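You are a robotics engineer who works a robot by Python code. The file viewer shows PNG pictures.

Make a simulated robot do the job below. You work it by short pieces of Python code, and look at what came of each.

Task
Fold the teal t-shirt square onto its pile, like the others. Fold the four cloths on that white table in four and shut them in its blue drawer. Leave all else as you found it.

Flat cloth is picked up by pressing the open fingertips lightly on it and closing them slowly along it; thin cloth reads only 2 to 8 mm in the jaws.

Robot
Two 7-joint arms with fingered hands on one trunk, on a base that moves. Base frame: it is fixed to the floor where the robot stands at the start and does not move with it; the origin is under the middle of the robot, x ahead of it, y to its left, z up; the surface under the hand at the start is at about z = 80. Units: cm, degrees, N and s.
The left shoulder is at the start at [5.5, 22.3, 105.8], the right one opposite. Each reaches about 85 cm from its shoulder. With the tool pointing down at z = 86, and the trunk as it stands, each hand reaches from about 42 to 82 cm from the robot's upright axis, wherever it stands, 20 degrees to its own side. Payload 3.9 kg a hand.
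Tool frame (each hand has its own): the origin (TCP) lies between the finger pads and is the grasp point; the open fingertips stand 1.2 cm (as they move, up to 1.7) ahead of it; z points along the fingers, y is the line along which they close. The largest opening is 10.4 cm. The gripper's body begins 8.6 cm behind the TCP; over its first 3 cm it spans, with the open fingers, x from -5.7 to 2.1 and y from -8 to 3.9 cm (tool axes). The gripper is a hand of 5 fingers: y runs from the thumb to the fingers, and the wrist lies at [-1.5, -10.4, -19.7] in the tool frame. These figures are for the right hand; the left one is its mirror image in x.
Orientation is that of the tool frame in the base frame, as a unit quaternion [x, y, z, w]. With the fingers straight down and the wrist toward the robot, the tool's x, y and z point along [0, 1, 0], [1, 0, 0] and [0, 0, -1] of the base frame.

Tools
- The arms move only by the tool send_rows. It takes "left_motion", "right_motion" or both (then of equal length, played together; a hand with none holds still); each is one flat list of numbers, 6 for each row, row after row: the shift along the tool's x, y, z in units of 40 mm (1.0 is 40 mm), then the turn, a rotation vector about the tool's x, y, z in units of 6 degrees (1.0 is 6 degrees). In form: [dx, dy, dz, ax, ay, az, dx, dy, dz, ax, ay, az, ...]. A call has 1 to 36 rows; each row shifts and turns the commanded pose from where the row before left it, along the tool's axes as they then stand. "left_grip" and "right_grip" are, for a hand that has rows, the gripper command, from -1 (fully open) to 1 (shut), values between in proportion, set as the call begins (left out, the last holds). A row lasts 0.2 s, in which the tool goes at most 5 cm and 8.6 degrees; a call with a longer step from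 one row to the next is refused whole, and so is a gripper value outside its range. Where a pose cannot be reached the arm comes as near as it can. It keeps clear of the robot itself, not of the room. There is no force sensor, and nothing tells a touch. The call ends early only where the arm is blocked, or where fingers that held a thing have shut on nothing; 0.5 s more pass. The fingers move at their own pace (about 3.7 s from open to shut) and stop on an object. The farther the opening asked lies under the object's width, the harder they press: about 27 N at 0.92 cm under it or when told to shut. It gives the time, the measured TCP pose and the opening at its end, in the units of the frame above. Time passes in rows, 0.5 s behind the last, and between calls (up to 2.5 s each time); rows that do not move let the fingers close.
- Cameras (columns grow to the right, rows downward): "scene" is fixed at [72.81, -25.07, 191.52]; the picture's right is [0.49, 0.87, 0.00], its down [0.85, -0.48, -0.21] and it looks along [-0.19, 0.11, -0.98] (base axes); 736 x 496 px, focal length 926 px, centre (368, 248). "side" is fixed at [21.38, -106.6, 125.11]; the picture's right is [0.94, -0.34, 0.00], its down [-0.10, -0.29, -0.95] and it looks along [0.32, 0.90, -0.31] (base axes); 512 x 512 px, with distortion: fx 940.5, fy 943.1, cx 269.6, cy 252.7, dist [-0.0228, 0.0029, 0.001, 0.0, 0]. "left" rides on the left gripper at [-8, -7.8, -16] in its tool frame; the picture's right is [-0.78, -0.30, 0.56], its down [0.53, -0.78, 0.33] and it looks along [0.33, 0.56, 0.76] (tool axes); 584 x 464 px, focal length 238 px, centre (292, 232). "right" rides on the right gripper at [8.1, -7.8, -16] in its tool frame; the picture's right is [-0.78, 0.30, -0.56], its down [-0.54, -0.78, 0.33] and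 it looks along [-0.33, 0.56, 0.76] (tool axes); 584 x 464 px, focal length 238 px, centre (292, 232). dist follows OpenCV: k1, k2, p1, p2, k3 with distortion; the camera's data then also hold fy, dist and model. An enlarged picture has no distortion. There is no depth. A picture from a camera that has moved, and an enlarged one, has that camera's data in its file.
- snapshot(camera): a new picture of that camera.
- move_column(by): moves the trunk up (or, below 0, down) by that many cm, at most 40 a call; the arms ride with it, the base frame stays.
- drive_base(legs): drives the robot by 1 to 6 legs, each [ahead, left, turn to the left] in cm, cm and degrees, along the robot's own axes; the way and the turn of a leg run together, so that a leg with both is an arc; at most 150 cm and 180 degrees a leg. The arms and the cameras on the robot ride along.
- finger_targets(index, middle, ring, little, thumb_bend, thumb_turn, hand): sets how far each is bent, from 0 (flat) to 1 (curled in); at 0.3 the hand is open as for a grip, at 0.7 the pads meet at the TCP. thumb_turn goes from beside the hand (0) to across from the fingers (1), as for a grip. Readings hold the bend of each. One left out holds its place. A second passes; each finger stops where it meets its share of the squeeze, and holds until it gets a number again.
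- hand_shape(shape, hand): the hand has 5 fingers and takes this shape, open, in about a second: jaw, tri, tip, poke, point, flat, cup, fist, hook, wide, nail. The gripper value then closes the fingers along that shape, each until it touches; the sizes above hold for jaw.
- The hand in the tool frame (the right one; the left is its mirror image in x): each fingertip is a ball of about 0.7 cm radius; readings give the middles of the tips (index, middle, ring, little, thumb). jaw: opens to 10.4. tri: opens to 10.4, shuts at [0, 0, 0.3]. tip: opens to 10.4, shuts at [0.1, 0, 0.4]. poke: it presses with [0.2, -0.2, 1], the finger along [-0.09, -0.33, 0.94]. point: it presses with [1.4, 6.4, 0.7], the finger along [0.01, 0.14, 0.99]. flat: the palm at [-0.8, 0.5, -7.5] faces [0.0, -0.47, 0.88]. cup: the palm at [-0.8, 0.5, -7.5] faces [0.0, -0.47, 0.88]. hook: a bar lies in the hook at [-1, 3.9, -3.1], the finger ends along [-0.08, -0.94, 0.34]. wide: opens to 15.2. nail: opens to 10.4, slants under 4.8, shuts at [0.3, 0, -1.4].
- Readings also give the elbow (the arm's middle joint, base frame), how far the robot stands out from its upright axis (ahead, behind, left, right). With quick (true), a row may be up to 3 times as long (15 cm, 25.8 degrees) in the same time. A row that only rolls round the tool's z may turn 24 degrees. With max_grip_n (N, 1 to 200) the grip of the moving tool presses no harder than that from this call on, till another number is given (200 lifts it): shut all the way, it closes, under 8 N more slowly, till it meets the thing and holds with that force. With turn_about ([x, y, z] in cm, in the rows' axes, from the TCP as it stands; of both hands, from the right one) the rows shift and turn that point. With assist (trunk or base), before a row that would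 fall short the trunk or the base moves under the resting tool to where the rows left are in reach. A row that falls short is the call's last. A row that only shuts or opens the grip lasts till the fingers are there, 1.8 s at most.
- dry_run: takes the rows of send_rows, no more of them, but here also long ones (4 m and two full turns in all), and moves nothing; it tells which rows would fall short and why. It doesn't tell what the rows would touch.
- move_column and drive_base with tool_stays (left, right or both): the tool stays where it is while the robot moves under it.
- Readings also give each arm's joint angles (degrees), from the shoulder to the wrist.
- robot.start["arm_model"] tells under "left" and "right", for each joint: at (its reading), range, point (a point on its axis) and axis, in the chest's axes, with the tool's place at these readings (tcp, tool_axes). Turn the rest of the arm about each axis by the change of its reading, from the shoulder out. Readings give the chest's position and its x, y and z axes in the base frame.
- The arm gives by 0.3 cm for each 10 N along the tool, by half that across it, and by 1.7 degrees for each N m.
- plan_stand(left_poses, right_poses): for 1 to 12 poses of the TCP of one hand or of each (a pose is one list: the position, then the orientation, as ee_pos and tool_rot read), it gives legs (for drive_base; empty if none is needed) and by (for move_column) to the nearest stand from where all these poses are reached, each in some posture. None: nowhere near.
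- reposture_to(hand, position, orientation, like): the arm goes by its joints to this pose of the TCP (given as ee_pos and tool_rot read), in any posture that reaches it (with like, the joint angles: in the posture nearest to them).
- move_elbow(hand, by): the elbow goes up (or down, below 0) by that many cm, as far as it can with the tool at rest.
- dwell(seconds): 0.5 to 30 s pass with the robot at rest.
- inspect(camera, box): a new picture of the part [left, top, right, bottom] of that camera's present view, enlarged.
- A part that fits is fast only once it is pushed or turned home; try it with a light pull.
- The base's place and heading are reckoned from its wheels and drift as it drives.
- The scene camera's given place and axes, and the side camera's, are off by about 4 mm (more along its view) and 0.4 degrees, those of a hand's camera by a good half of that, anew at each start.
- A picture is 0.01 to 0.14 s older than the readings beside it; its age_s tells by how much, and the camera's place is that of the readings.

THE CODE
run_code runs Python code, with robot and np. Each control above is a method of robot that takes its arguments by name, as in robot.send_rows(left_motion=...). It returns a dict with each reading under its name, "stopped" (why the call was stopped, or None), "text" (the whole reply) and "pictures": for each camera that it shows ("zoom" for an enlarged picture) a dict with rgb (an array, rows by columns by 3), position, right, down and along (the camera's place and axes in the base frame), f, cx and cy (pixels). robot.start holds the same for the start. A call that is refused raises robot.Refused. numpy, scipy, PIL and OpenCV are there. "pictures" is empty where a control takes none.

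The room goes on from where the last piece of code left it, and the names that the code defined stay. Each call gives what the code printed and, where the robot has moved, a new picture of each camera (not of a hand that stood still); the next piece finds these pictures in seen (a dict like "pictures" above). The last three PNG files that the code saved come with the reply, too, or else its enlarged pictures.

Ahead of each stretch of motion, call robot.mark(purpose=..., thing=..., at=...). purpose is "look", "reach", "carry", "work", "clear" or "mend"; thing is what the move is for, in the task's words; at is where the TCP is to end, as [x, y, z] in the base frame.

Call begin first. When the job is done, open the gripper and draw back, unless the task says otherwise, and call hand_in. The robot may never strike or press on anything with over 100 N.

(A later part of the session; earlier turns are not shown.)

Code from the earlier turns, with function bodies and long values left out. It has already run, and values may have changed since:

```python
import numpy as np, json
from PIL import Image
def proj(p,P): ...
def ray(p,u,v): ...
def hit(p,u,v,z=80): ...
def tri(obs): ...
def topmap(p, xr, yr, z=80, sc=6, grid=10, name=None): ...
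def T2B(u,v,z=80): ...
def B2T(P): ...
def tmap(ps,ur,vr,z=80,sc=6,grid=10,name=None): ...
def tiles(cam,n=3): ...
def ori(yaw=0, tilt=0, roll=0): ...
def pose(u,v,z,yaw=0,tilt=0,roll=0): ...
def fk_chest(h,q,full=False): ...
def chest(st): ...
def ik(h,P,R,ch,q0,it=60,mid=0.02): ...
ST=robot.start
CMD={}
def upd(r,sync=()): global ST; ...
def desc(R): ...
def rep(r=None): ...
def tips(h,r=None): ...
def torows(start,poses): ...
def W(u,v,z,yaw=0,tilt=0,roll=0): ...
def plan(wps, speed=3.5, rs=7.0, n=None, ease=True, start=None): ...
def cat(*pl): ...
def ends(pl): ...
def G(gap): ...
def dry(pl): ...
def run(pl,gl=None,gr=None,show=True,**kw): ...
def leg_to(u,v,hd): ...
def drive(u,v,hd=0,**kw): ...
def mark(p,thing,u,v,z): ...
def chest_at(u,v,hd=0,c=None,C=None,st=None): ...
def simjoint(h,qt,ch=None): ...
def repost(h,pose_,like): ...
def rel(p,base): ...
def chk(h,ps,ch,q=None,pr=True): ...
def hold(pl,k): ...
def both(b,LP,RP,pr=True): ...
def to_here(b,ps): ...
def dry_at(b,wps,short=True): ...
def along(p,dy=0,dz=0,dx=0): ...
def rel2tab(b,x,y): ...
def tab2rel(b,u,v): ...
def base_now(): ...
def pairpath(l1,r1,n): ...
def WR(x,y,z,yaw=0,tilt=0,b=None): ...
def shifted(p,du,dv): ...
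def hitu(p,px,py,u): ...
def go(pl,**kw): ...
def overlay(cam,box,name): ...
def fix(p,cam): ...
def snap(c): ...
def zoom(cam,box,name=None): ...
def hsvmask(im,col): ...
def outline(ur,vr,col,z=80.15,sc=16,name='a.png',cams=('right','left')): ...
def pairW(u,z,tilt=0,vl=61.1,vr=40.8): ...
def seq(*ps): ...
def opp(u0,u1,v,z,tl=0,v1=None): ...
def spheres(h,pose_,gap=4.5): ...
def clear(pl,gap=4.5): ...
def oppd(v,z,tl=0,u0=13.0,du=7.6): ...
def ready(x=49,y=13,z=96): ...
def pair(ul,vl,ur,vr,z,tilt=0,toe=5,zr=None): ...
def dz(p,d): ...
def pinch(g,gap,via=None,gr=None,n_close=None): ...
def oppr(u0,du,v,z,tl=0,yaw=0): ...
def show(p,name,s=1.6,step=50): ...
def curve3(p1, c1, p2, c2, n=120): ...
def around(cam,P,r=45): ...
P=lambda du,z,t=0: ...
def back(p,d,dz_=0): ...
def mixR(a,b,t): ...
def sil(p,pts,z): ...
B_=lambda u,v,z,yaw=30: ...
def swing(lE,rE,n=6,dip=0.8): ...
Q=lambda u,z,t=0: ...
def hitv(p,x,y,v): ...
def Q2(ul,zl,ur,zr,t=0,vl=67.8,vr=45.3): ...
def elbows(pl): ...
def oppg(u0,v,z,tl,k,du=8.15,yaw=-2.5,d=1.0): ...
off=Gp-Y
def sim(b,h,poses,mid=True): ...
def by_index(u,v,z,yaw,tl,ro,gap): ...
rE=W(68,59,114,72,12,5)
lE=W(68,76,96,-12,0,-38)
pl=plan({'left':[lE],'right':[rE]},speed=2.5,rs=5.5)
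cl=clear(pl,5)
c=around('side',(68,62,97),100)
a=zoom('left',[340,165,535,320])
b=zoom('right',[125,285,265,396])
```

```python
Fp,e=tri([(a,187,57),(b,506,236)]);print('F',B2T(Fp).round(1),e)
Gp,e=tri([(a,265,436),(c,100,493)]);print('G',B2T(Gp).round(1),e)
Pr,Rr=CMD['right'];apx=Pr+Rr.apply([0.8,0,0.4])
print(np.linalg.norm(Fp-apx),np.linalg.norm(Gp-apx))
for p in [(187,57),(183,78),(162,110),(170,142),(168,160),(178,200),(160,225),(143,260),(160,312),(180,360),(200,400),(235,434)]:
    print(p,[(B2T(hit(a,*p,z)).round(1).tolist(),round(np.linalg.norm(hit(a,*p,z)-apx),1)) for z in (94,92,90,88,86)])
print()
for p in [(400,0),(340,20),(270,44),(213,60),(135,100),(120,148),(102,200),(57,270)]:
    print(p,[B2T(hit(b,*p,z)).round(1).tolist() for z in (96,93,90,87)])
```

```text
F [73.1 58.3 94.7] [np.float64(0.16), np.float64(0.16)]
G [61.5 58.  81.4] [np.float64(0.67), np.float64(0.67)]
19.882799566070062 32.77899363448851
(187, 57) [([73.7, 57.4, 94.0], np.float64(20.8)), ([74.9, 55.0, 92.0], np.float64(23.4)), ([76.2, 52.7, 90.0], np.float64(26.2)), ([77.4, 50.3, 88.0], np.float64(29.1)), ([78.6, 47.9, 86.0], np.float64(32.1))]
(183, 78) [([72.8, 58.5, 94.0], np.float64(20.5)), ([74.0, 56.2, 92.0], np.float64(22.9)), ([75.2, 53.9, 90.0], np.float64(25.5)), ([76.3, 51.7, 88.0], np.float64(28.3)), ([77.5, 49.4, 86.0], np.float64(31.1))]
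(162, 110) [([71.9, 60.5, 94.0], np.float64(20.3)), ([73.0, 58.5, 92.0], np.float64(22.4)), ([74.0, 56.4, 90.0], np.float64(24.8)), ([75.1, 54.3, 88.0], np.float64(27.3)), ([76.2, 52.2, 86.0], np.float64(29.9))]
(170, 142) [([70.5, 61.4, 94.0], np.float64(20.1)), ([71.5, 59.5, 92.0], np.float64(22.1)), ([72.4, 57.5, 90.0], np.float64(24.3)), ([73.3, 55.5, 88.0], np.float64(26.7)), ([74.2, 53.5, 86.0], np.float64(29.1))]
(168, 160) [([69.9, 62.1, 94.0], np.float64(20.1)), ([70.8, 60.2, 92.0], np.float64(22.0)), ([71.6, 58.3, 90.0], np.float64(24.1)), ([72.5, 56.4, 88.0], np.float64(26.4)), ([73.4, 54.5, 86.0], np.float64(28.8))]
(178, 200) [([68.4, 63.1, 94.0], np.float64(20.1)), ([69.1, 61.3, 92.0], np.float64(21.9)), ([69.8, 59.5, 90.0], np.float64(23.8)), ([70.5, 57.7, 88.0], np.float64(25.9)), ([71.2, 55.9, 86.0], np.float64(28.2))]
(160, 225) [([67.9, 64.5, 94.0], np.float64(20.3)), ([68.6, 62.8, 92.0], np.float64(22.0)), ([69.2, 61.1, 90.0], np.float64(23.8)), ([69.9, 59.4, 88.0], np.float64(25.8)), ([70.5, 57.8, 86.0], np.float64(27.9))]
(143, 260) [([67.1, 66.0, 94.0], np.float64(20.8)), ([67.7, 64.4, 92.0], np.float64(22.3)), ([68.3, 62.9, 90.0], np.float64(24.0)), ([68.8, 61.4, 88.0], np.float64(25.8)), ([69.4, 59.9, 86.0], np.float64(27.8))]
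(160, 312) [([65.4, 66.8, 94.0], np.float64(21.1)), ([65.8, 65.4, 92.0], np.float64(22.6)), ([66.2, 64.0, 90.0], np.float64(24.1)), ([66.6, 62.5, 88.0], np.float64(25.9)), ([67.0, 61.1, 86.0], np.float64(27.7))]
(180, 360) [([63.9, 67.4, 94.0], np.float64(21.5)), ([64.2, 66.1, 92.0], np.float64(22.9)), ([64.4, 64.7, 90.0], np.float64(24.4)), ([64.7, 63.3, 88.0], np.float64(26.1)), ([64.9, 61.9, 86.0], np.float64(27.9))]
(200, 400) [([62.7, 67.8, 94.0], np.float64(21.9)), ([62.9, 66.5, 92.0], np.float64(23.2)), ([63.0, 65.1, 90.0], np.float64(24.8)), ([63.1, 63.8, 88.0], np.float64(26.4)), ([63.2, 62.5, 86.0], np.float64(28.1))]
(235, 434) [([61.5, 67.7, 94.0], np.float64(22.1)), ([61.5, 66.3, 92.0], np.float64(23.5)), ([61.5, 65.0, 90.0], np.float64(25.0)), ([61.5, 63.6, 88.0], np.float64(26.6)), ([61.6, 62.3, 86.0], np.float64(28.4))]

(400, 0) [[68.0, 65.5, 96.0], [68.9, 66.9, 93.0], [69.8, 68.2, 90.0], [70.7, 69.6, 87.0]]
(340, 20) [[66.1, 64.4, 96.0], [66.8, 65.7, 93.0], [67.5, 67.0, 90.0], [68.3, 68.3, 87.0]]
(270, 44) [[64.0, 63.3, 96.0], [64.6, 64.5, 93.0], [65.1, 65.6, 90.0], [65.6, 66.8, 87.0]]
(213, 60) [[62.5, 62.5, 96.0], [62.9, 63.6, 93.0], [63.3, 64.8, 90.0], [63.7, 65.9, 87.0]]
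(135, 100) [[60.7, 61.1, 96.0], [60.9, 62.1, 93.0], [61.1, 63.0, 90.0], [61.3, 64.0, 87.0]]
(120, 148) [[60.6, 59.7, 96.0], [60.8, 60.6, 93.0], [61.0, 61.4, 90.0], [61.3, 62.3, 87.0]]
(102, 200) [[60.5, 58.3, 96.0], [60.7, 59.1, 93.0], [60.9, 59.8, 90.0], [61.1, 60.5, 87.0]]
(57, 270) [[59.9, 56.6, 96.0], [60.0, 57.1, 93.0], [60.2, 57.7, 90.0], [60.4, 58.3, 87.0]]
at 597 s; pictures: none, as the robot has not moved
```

```python
rE=W(68,59,121.5,72,14,5);lE=W(61,68.5,94,0,0,-58)
pl=plan({'left':[lE],'right':[rE]},speed=2.2,rs=5)
cl=clear(pl,3.6);print(len(pl['left']),cl);elbows(cat(pl,plan({'left':[W(61,59.5,92.5,0,0,-58)],'right':[rE]},start=ends(pl))))
assert cl.min()>=0.8
mark('reach','blue cloth',61,59.5,92.5)
go(pl,gl=3.6)
a=around('left',(62,60,93),65);b=around('right',(62,60,93),50);c=around('side',(63,60,94),45);c['position']=c['position']+off
show(a,'a.png',2);show(b,'b.png',2);show(c,'c.png',2)
```

```text
6 [17.8 18.5 19.3 20.5 21.7 22.4]
left lowest elbow [ 44. 101.  85.] [ 55.  16. -52. 119.  28. -67.  96.]
right lowest elbow [ 47.  32. 112.] [116.  30. -55.  60. 115. -94. -24.]
t 598.1 stopped None | base [14.3 71.7] -0.4 chest [34.34, 65.02, 106.8] [0.9521, -0.2646, -0.1532] [-18.7, 20.5] [60.0, 42.0, 50.0, 45.0]
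  left [61.04 68.41 94.  ] cmd [61.  68.5 94. ] dR 0.2 gap 3.62 q [93, 45, -90, 127, 34, -41, 128] el [ 45. 116. 104.]
  right [ 67.99  59.02 121.46] cmd [ 68.   59.  121.5] dR 0.3 gap 0.0 q [120, 31, -61, 60, 120, -92, -25] el [ 46.  34. 118.]
at 599 s; pictures: scene, right, left, side, a.png, b.png, c.png
```

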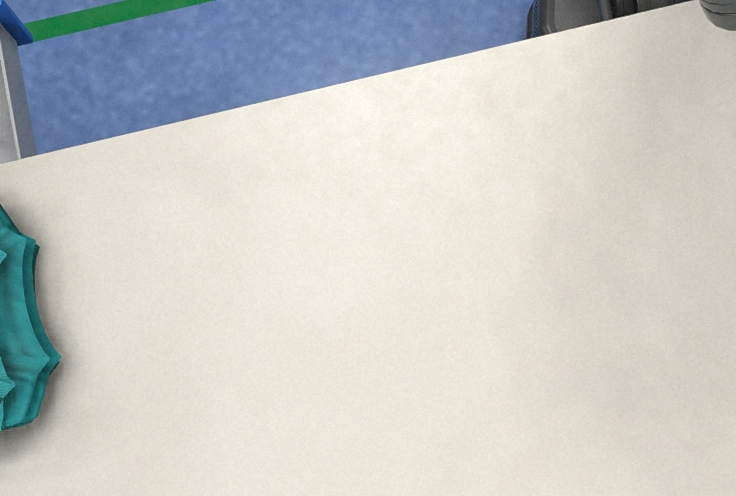

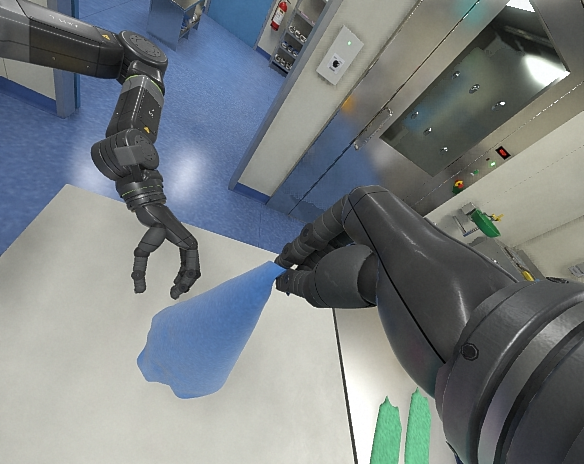

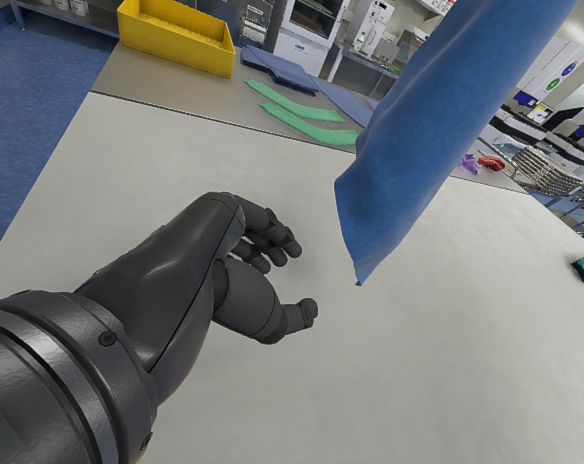

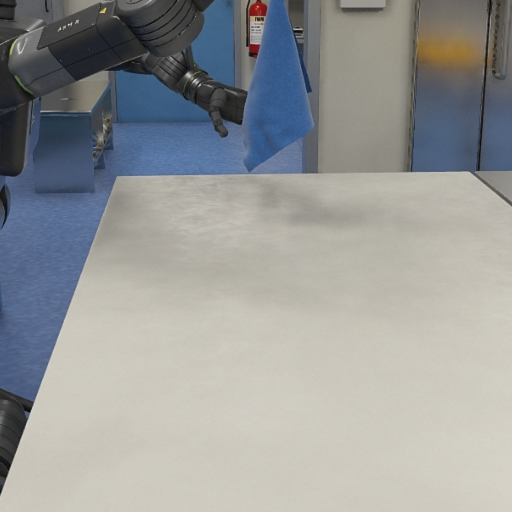

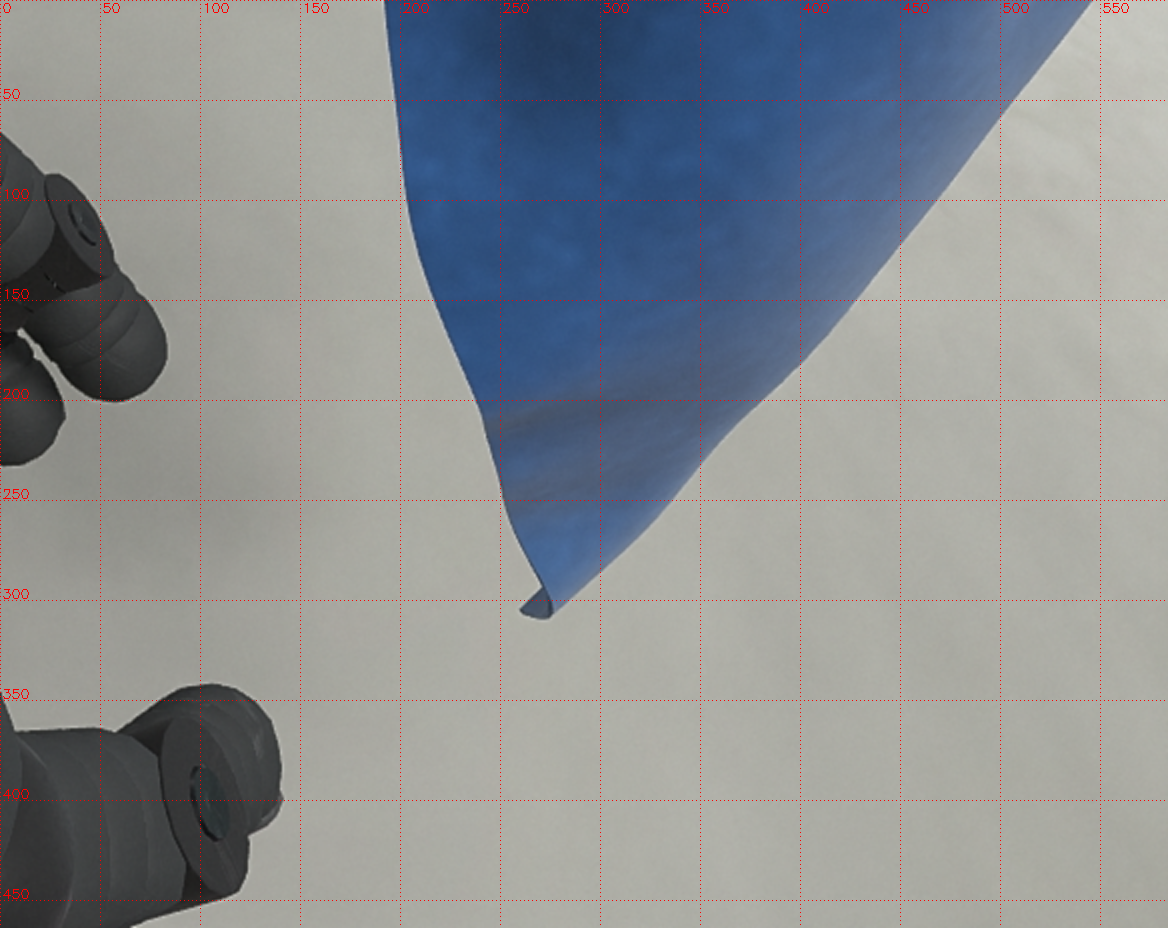

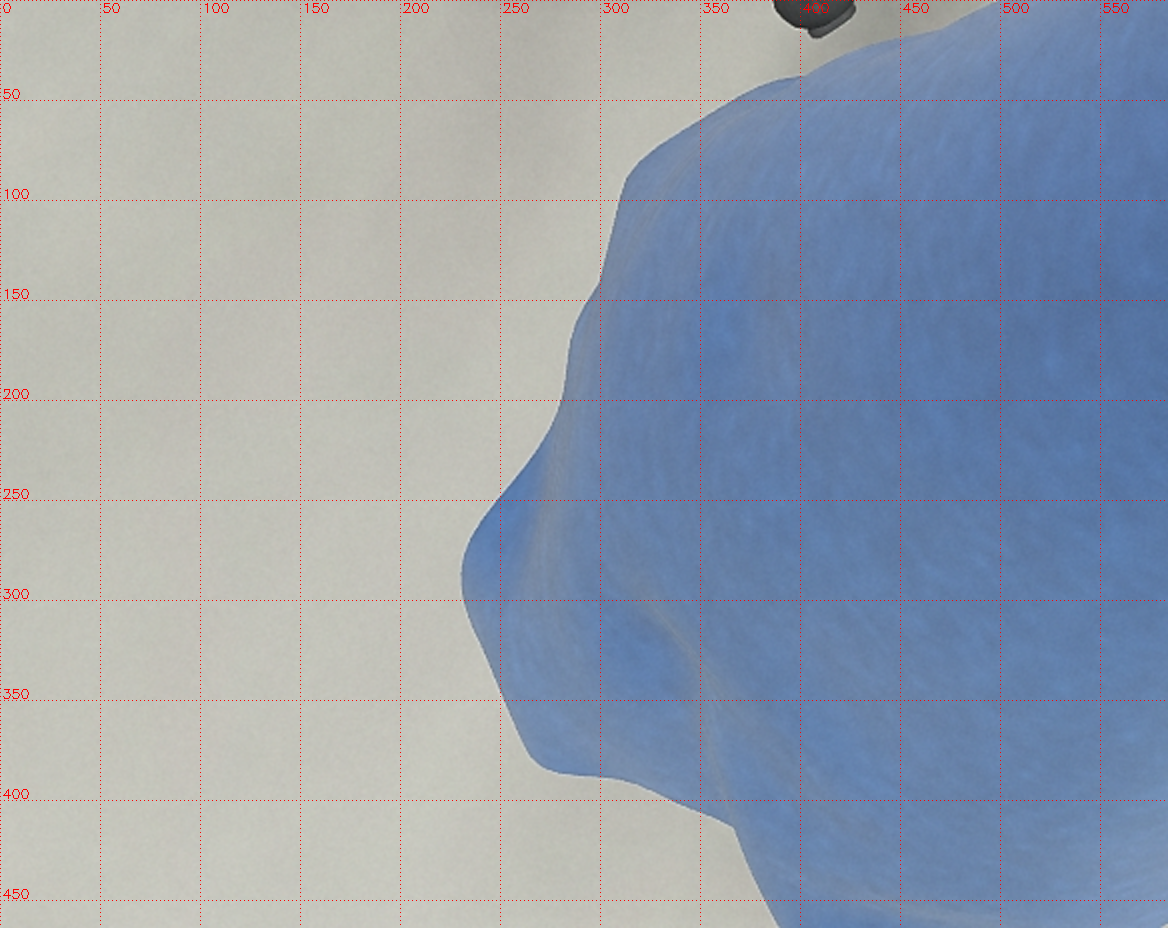

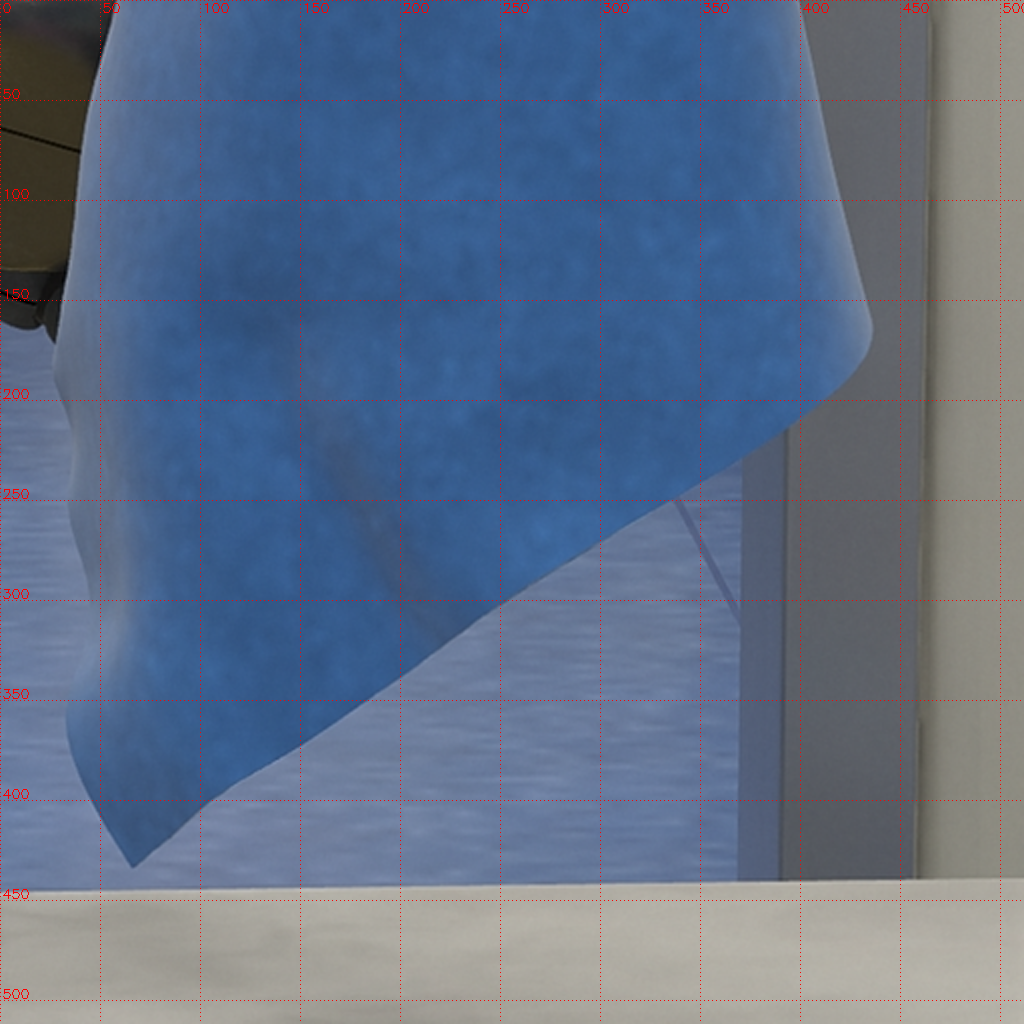

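```python
c3=around('side',(58,68,94),25);c3['position']=c3['position']+off;show(c3,'c.png',2)
tp=tips('left');print(tp,proj(c3,T2B(*tp[4]))[0],proj(a,T2B(*tp[4]))[0],proj(a,T2B(*tp[0]))[0])
for nm,obs in {'G':[(a,260,305),(c,66,433)],'g2':[(a,276,307),(c,33,360)],'g2b':[(a,276,307),(b,231,288)],'g2c':[(c,33,360),(b,231,288)]}.items():
    X,e=tri(obs);print(nm,B2T(X).round(1),e)
X,s=curve3(a,[(276,305),(263,278),(252,250),(245,222),(238,200),(218,152),(203,100),(197,50),(192,0)],b,[(231,288),(245,255),(268,225),(281,200),(287,165),(300,140),(311,92),(340,66),(390,40)])
for i in range(0,len(X),10):print(X[i].round(1),s[i].round(1),proj(c,T2B(*X[i]))[0].round())
```

```text
[[63.51 67.73 94.26]
 [63.49 68.67 92.82]
 [63.6  69.85 91.61]
 [63.93 71.67 91.  ]
 [58.4  68.13 93.78]] [ -7.67147349 252.22391722] [110.27507082 390.53200251] [ 61.04987974 178.16589687]
G [62.  58.3 88.6] [np.float64(0.15), np.float64(0.15)]
g2 [61.1 59.6 90.5] [np.float64(0.16), np.float64(0.16)]
g2b [61.  59.1 90. ] [np.float64(0.17), np.float64(0.17)]
g2c [61.  58.9 90.7] [np.float64(0.22), np.float64(0.22)]
[61.  59.1 90. ] 0.0 [ 26. 381.]
[60.9 59.6 90.6] 0.7 [ 22. 360.]
[61.1 60.1 91.1] 1.5 [ 26. 340.]
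[61.3 60.6 91.6] 2.3 [ 33. 318.]
[61.4 61.2 92.3] 3.1 [ 35. 294.]
[61.3 61.8 92.9] 4.1 [ 30. 268.]
[61.3 62.4 93.5] 4.9 [ 31. 244.]
[61.3 63.  94.2] 5.8 [ 29. 218.]
[61.2 63.6 94.9] 6.7 [ 25. 192.]
[61.4 64.  95.5] 7.5 [ 31. 170.]
[61.9 64.4 96. ] 8.2 [ 44. 152.]
[62.3 64.7 96.3] 8.9 [ 59. 138.]
[62.8 64.9 96.7] 9.6 [ 74. 125.]
[63.1 65.  97. ] 10.0 [ 85. 115.]
[63.4 65.1 97.3] 10.4 [ 91. 104.]
[63.5 65.1 97.7] 10.8 [97. 91.]
[63.7 65.1 98.1] 11.3 [103.  78.]
[63.9 65.1 98.5] 11.7 [108.  65.]
at 601 s; pictures: c.png
```

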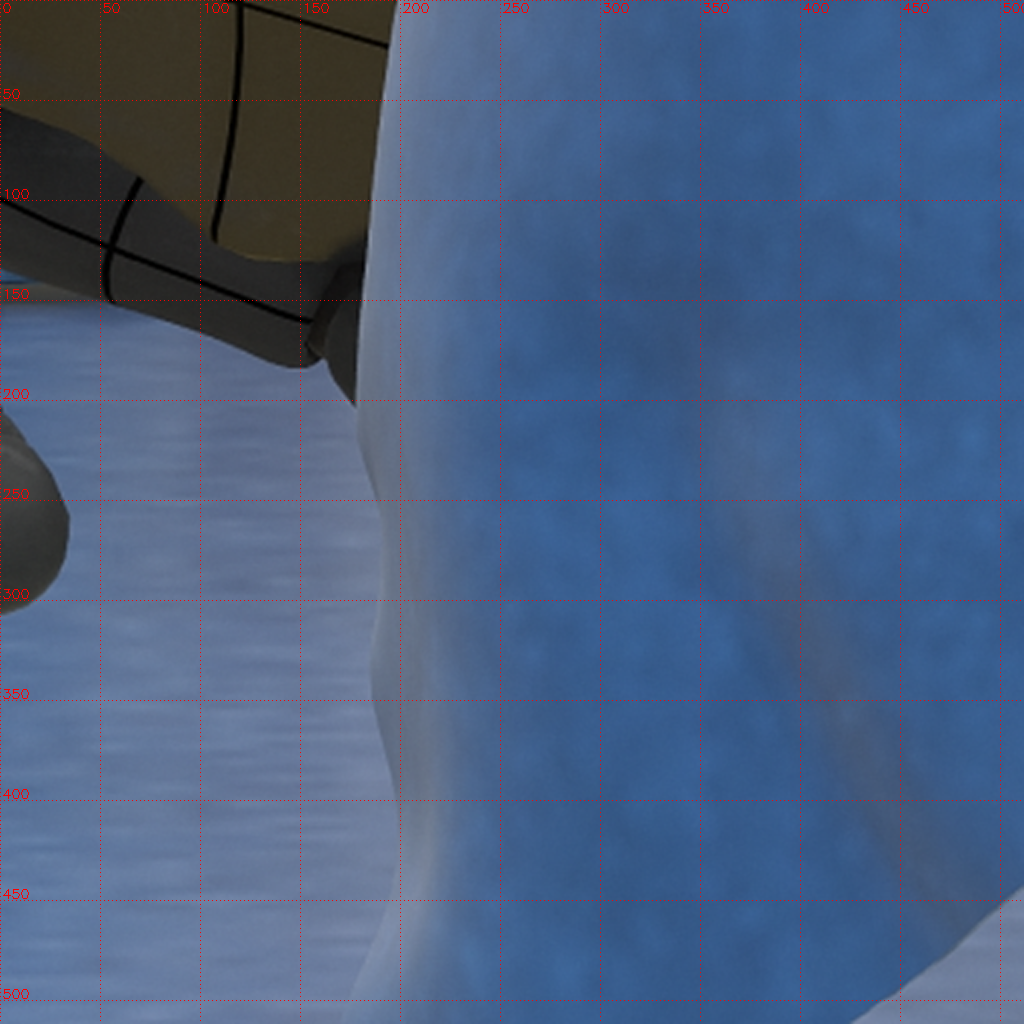

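```python
g=W(61.4,59.8,93.5,0,0,-66)
pl=plan({'left':[W(61.3,64.3,92.3,0,0,-64),W(61.4,61.0,92.7,0,0,-66),g]},speed=2.0,rs=5)
print(clear(pl,3.6).min());elbows(pl)
go(pl)
a=around('left',(61.5,60,93),55);c=around('side',(63,60,94),45);c['position']=c['position']+off
show(a,'a.png',2);show(c,'c.png',2)
```

```text
19.5
left lowest elbow [ 40. 103.  82.] [ 48.  15. -47. 120.  28. -60.  93.]
t 603.3 stopped None | base [14.3 71.7] -0.4 chest [34.32, 64.97, 106.86] [0.9522, -0.2646, -0.1526] [-18.7, 20.5] [60.0, 42.0, 43.0, 45.0]
  left [61.49 59.73 93.46] cmd [61.4 59.8 93.5] dR 0.2 gap 3.62 q [82, 30, -84, 120, 20, -44, 137] el [ 48. 109.  98.]
  right [ 68.01  58.96 121.42] cmd [ 68.   59.  121.5] dR 0.2 gap 0.0 q [120, 31, -61, 60, 120, -91, -25] el [ 46.  34. 118.]
at 604 s; pictures: scene, left, side, a.png, c.png
```

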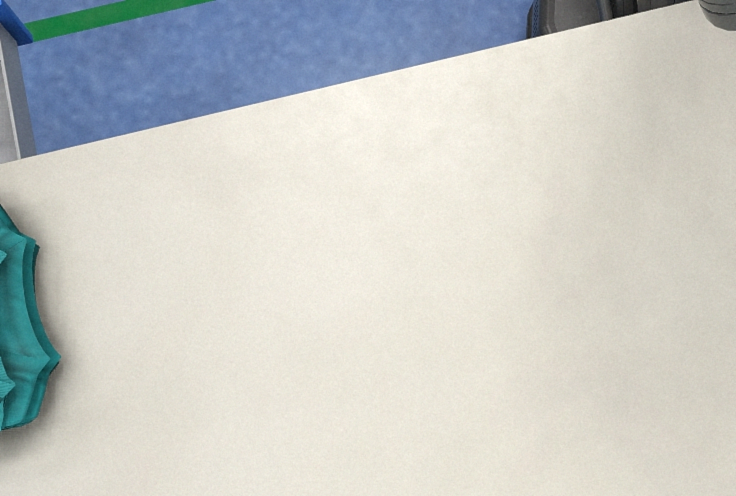

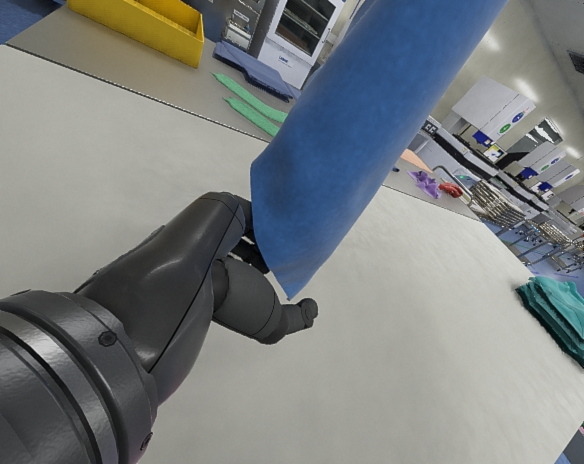

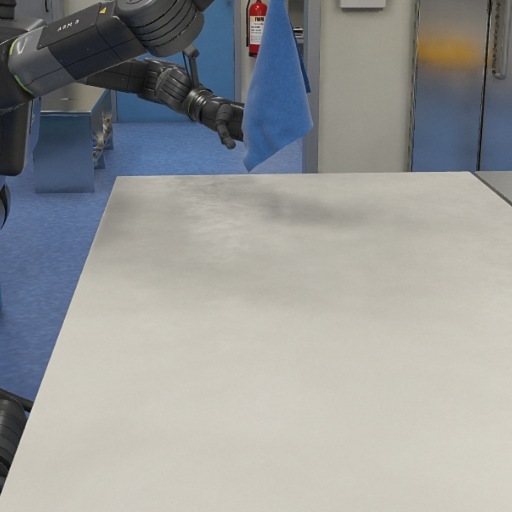

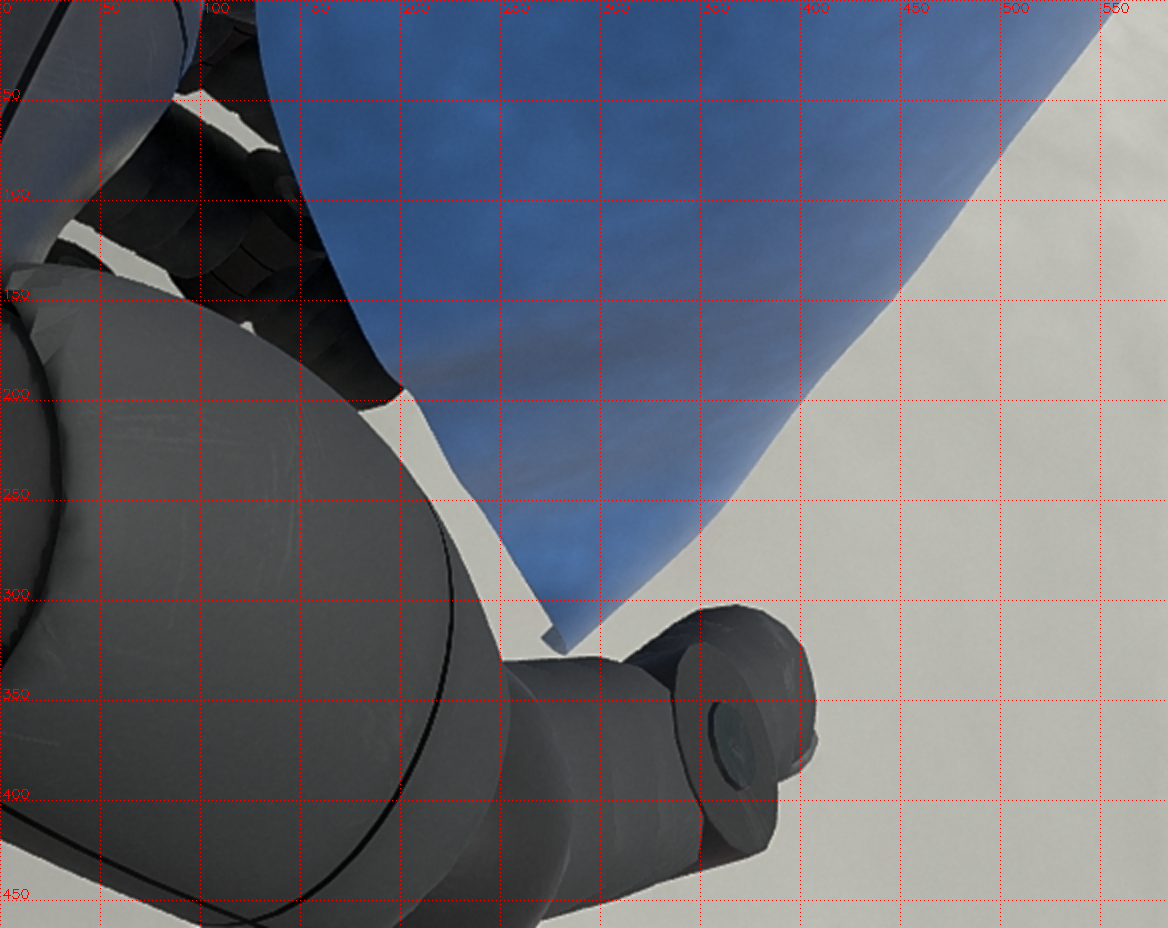

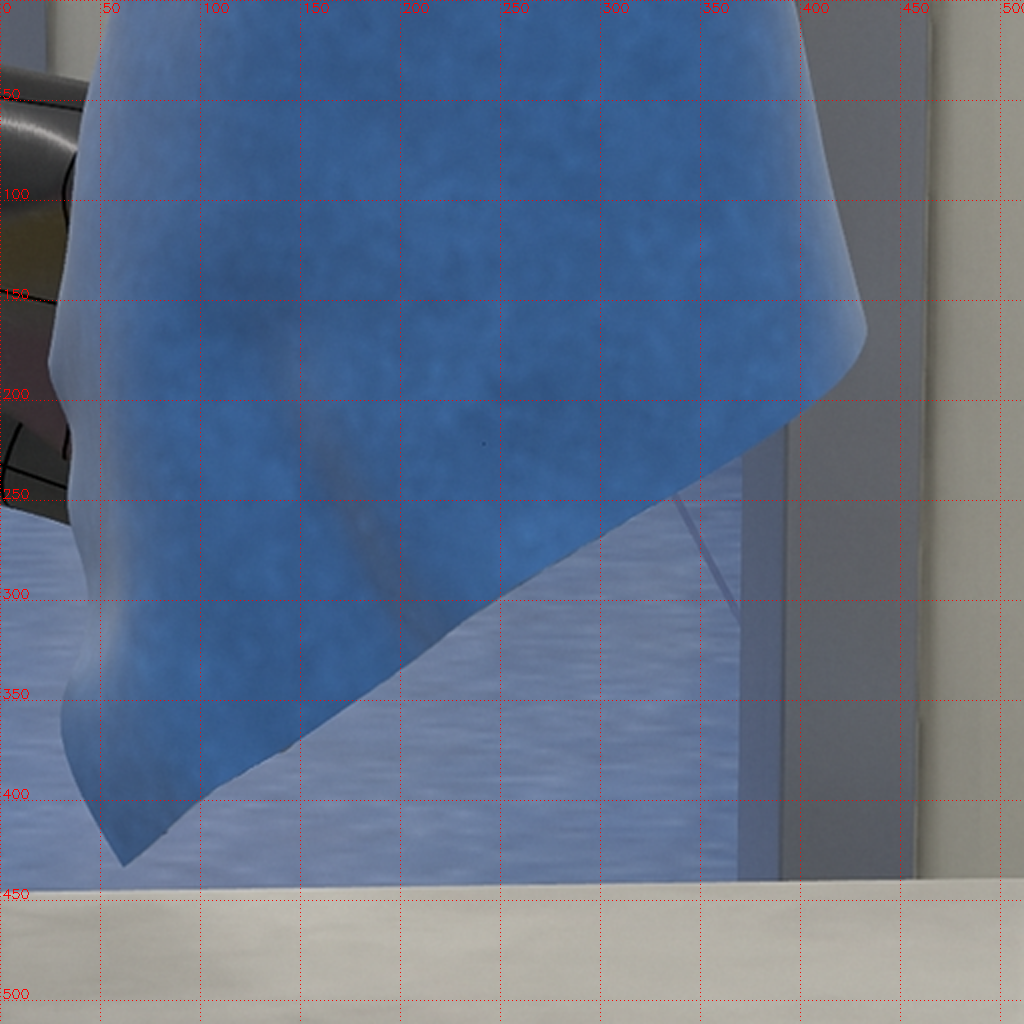

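```python
run(hold({'left':[CMD['left']]},6),gl=0,max_grip_n=8,show=False)
print(np.array(ST['left_fingertips']))
lE=W(59,79,103.5,0,0,-6);rE=W(59,51,103.5,8,0,2)
pl=plan(swing(lE,rE,n=6,dip=0.3),speed=3.0,rs=6.5)
cl=clear(pl,0.5);print(len(pl['left']),cl.min());elbows(pl)
assert cl.min()>=0.8
mark('work','blue cloth',59,79,103.5)
go(pl)
a=snap('left');b=snap('right');c=around('side',(60,65,93),90);c['position']=c['position']+off
show(a,'a.png',2);show(b,'b.png',2);show(c,'c.png',2)
```

```text
[[-0.68  0.28  0.4 ]
 [ 1.2   0.23  0.52]
 [ 2.84 -0.09 -0.03]
 [ 4.32  0.12 -1.2 ]
 [ 0.14 -0.79  0.37]]
12 9.1
left lowest elbow [ 43. 104.  85.] [127.  37. -88. 120.  83. -86.  86.]
right lowest elbow [ 36.  22. 112.] [119.  61. -79. 123.  85. -86.  56.]
t 611.0 stopped None | base [14.3 71.7] -0.4 chest [34.22, 65.0, 106.9] [0.9524, -0.2647, -0.1512] [-18.7, 20.5] [49.0, 42.0, 47.0, 57.0]
  left [ 59.17  79.01 103.47] cmd [ 59.   79.  103.5] dR 0.2 gap 0.0 q [131, 38, -93, 120, 85, -82, 86] el [ 43. 112. 121.]
  right [ 58.99  51.01 103.38] cmd [ 59.   51.  103.5] dR 0.3 gap 0.0 q [120, 60, -80, 123, 85, -85, 56] el [ 36.  22. 113.]
at 612 s; pictures: scene, right, left, side, a.png, b.png, c.png
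```

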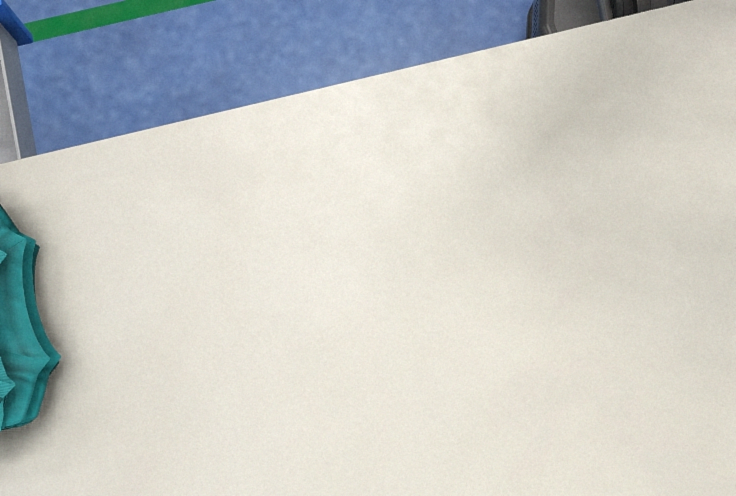

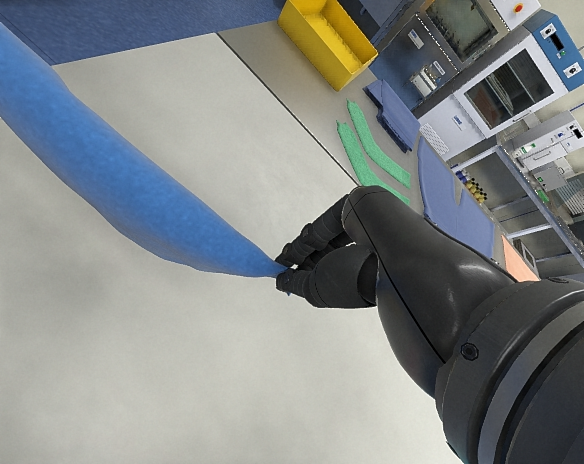

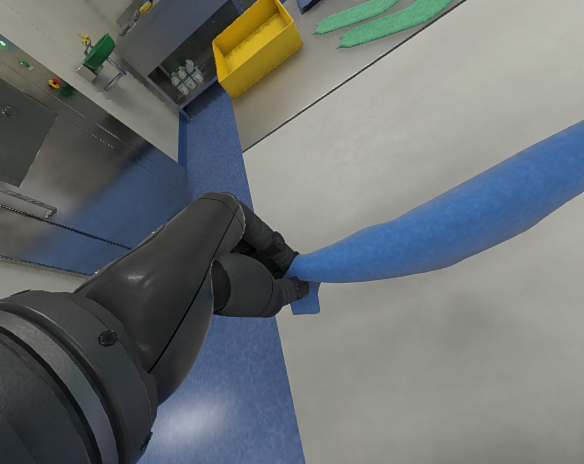

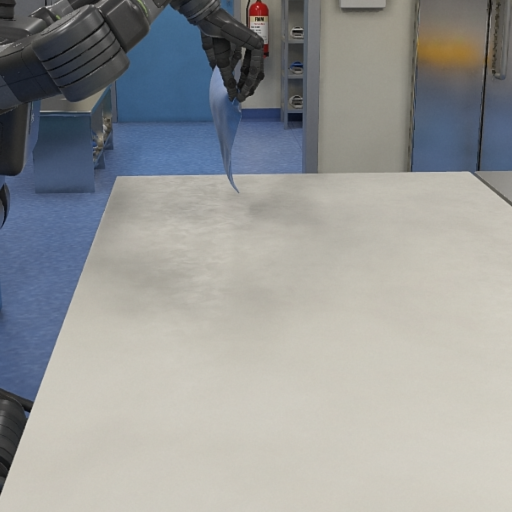

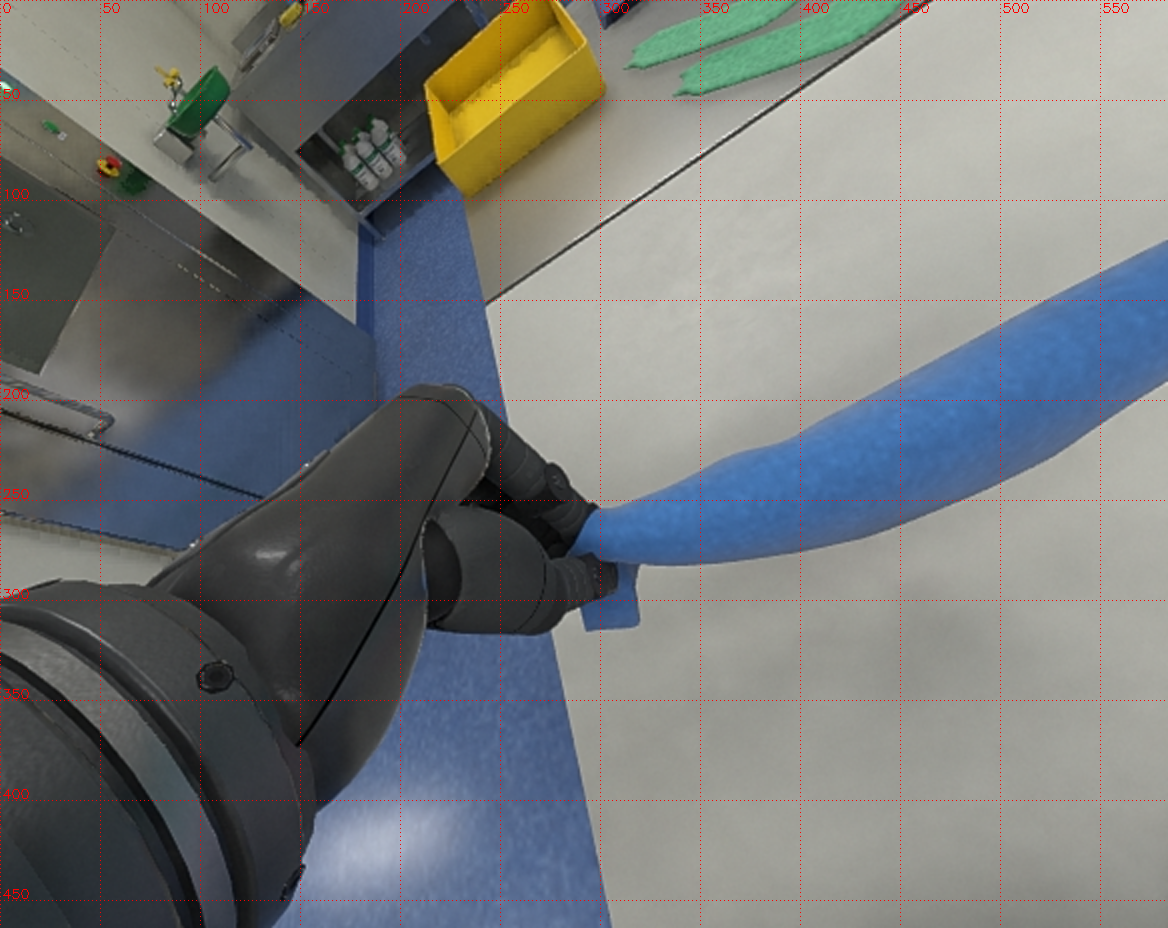

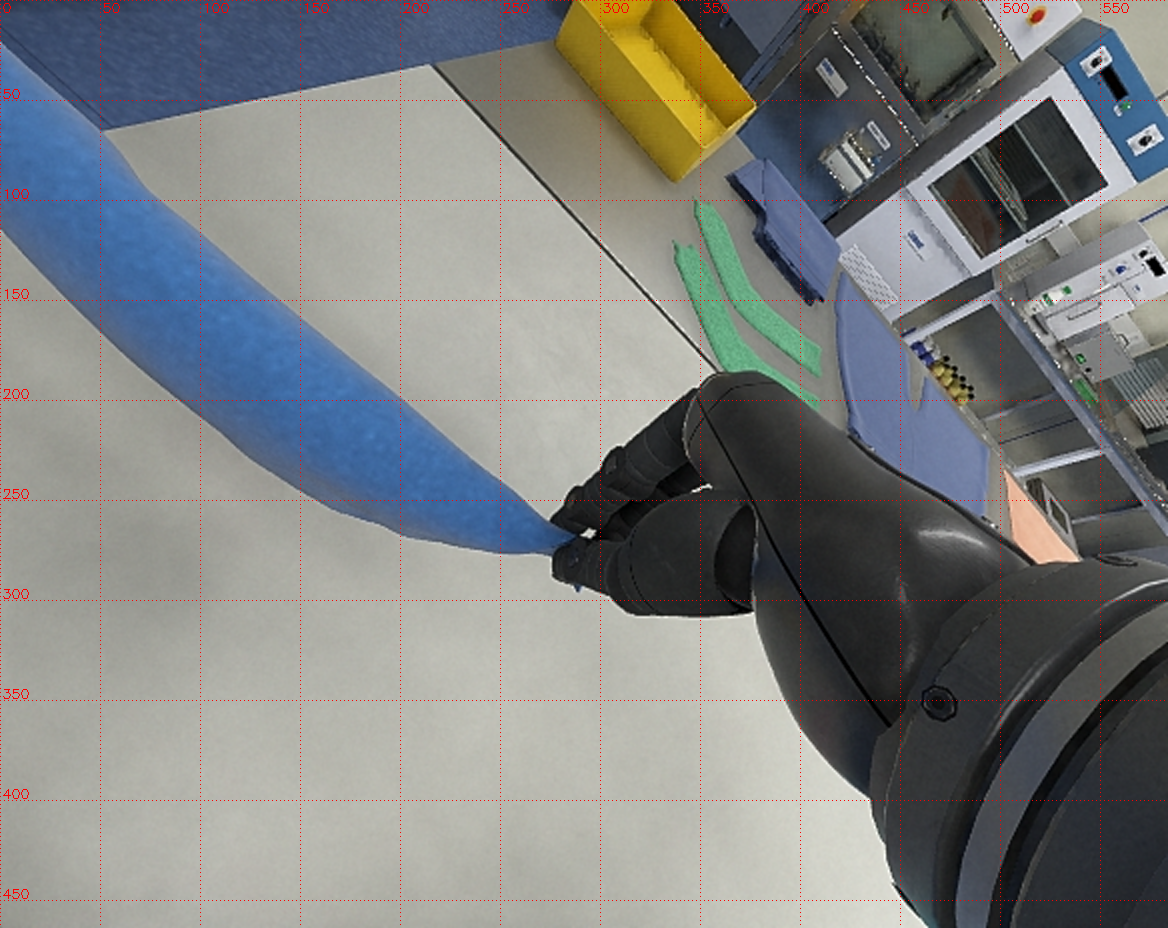

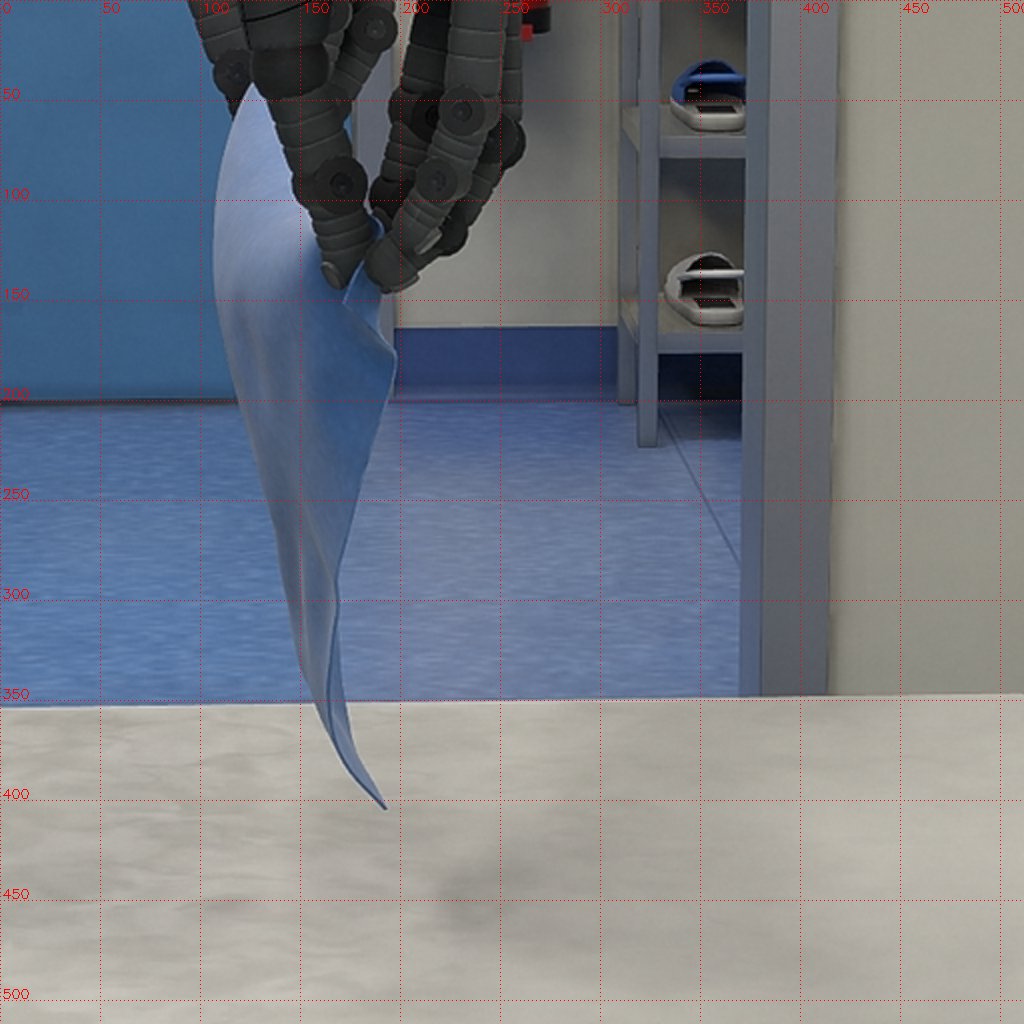

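```python
def TT(u,z,t=0): return {'left':W(u,79,z,0,t,-6),'right':W(u,51,z,8,t,2)}
pl=plan(seq(TT(67,103.5,3),TT(72.5,102,6),TT(72.8,98.5,5),TT(70.5,93.5,3),TT(64,87.5,0),TT(56.5,83.2,0)),speed=3.2,rs=6)
print(len(pl['left']),clear(pl,0.5).min());elbows(pl)
mark('work','blue cloth',56.5,79,83.2)
go(pl)
a=snap('left');b=snap('right');c=around('side',(66,65,82),90);c['position']=c['position']+off
Image.fromarray(tmap([b,a],(48,86),(44,90),z=80.3,sc=20,grid=5)).save('a.png');show(c,'c.png',2)
```

```text
14 9.1
left lowest elbow [ 47. 113. 104.] [ 93.  39. -93. 133.  45. -87.  99.]
right lowest elbow [ 33.  20. 101.] [ 77.  67. -74. 137.  49. -74.  64.]
t 615.8 stopped None | base [14.3 71.7] -0.4 chest [34.21, 64.99, 106.9] [0.9524, -0.2647, -0.1512] [-18.7, 20.5] [47.0, 42.0, 47.0, 58.0]
  left [56.63 78.98 83.18] cmd [56.5 79.  83.2] dR 0.2 gap 0.0 q [108, 37, -108, 133, 48, -77, 107] el [ 47. 112. 110.]
  right [56.54 51.08 83.12] cmd [56.5 51.  83.2] dR 0.2 gap 0.0 q [95, 67, -94, 137, 50, -68, 70] el [ 34.  20. 105.]
at 616 s; pictures: scene, right, left, side, a.png, c.png
```

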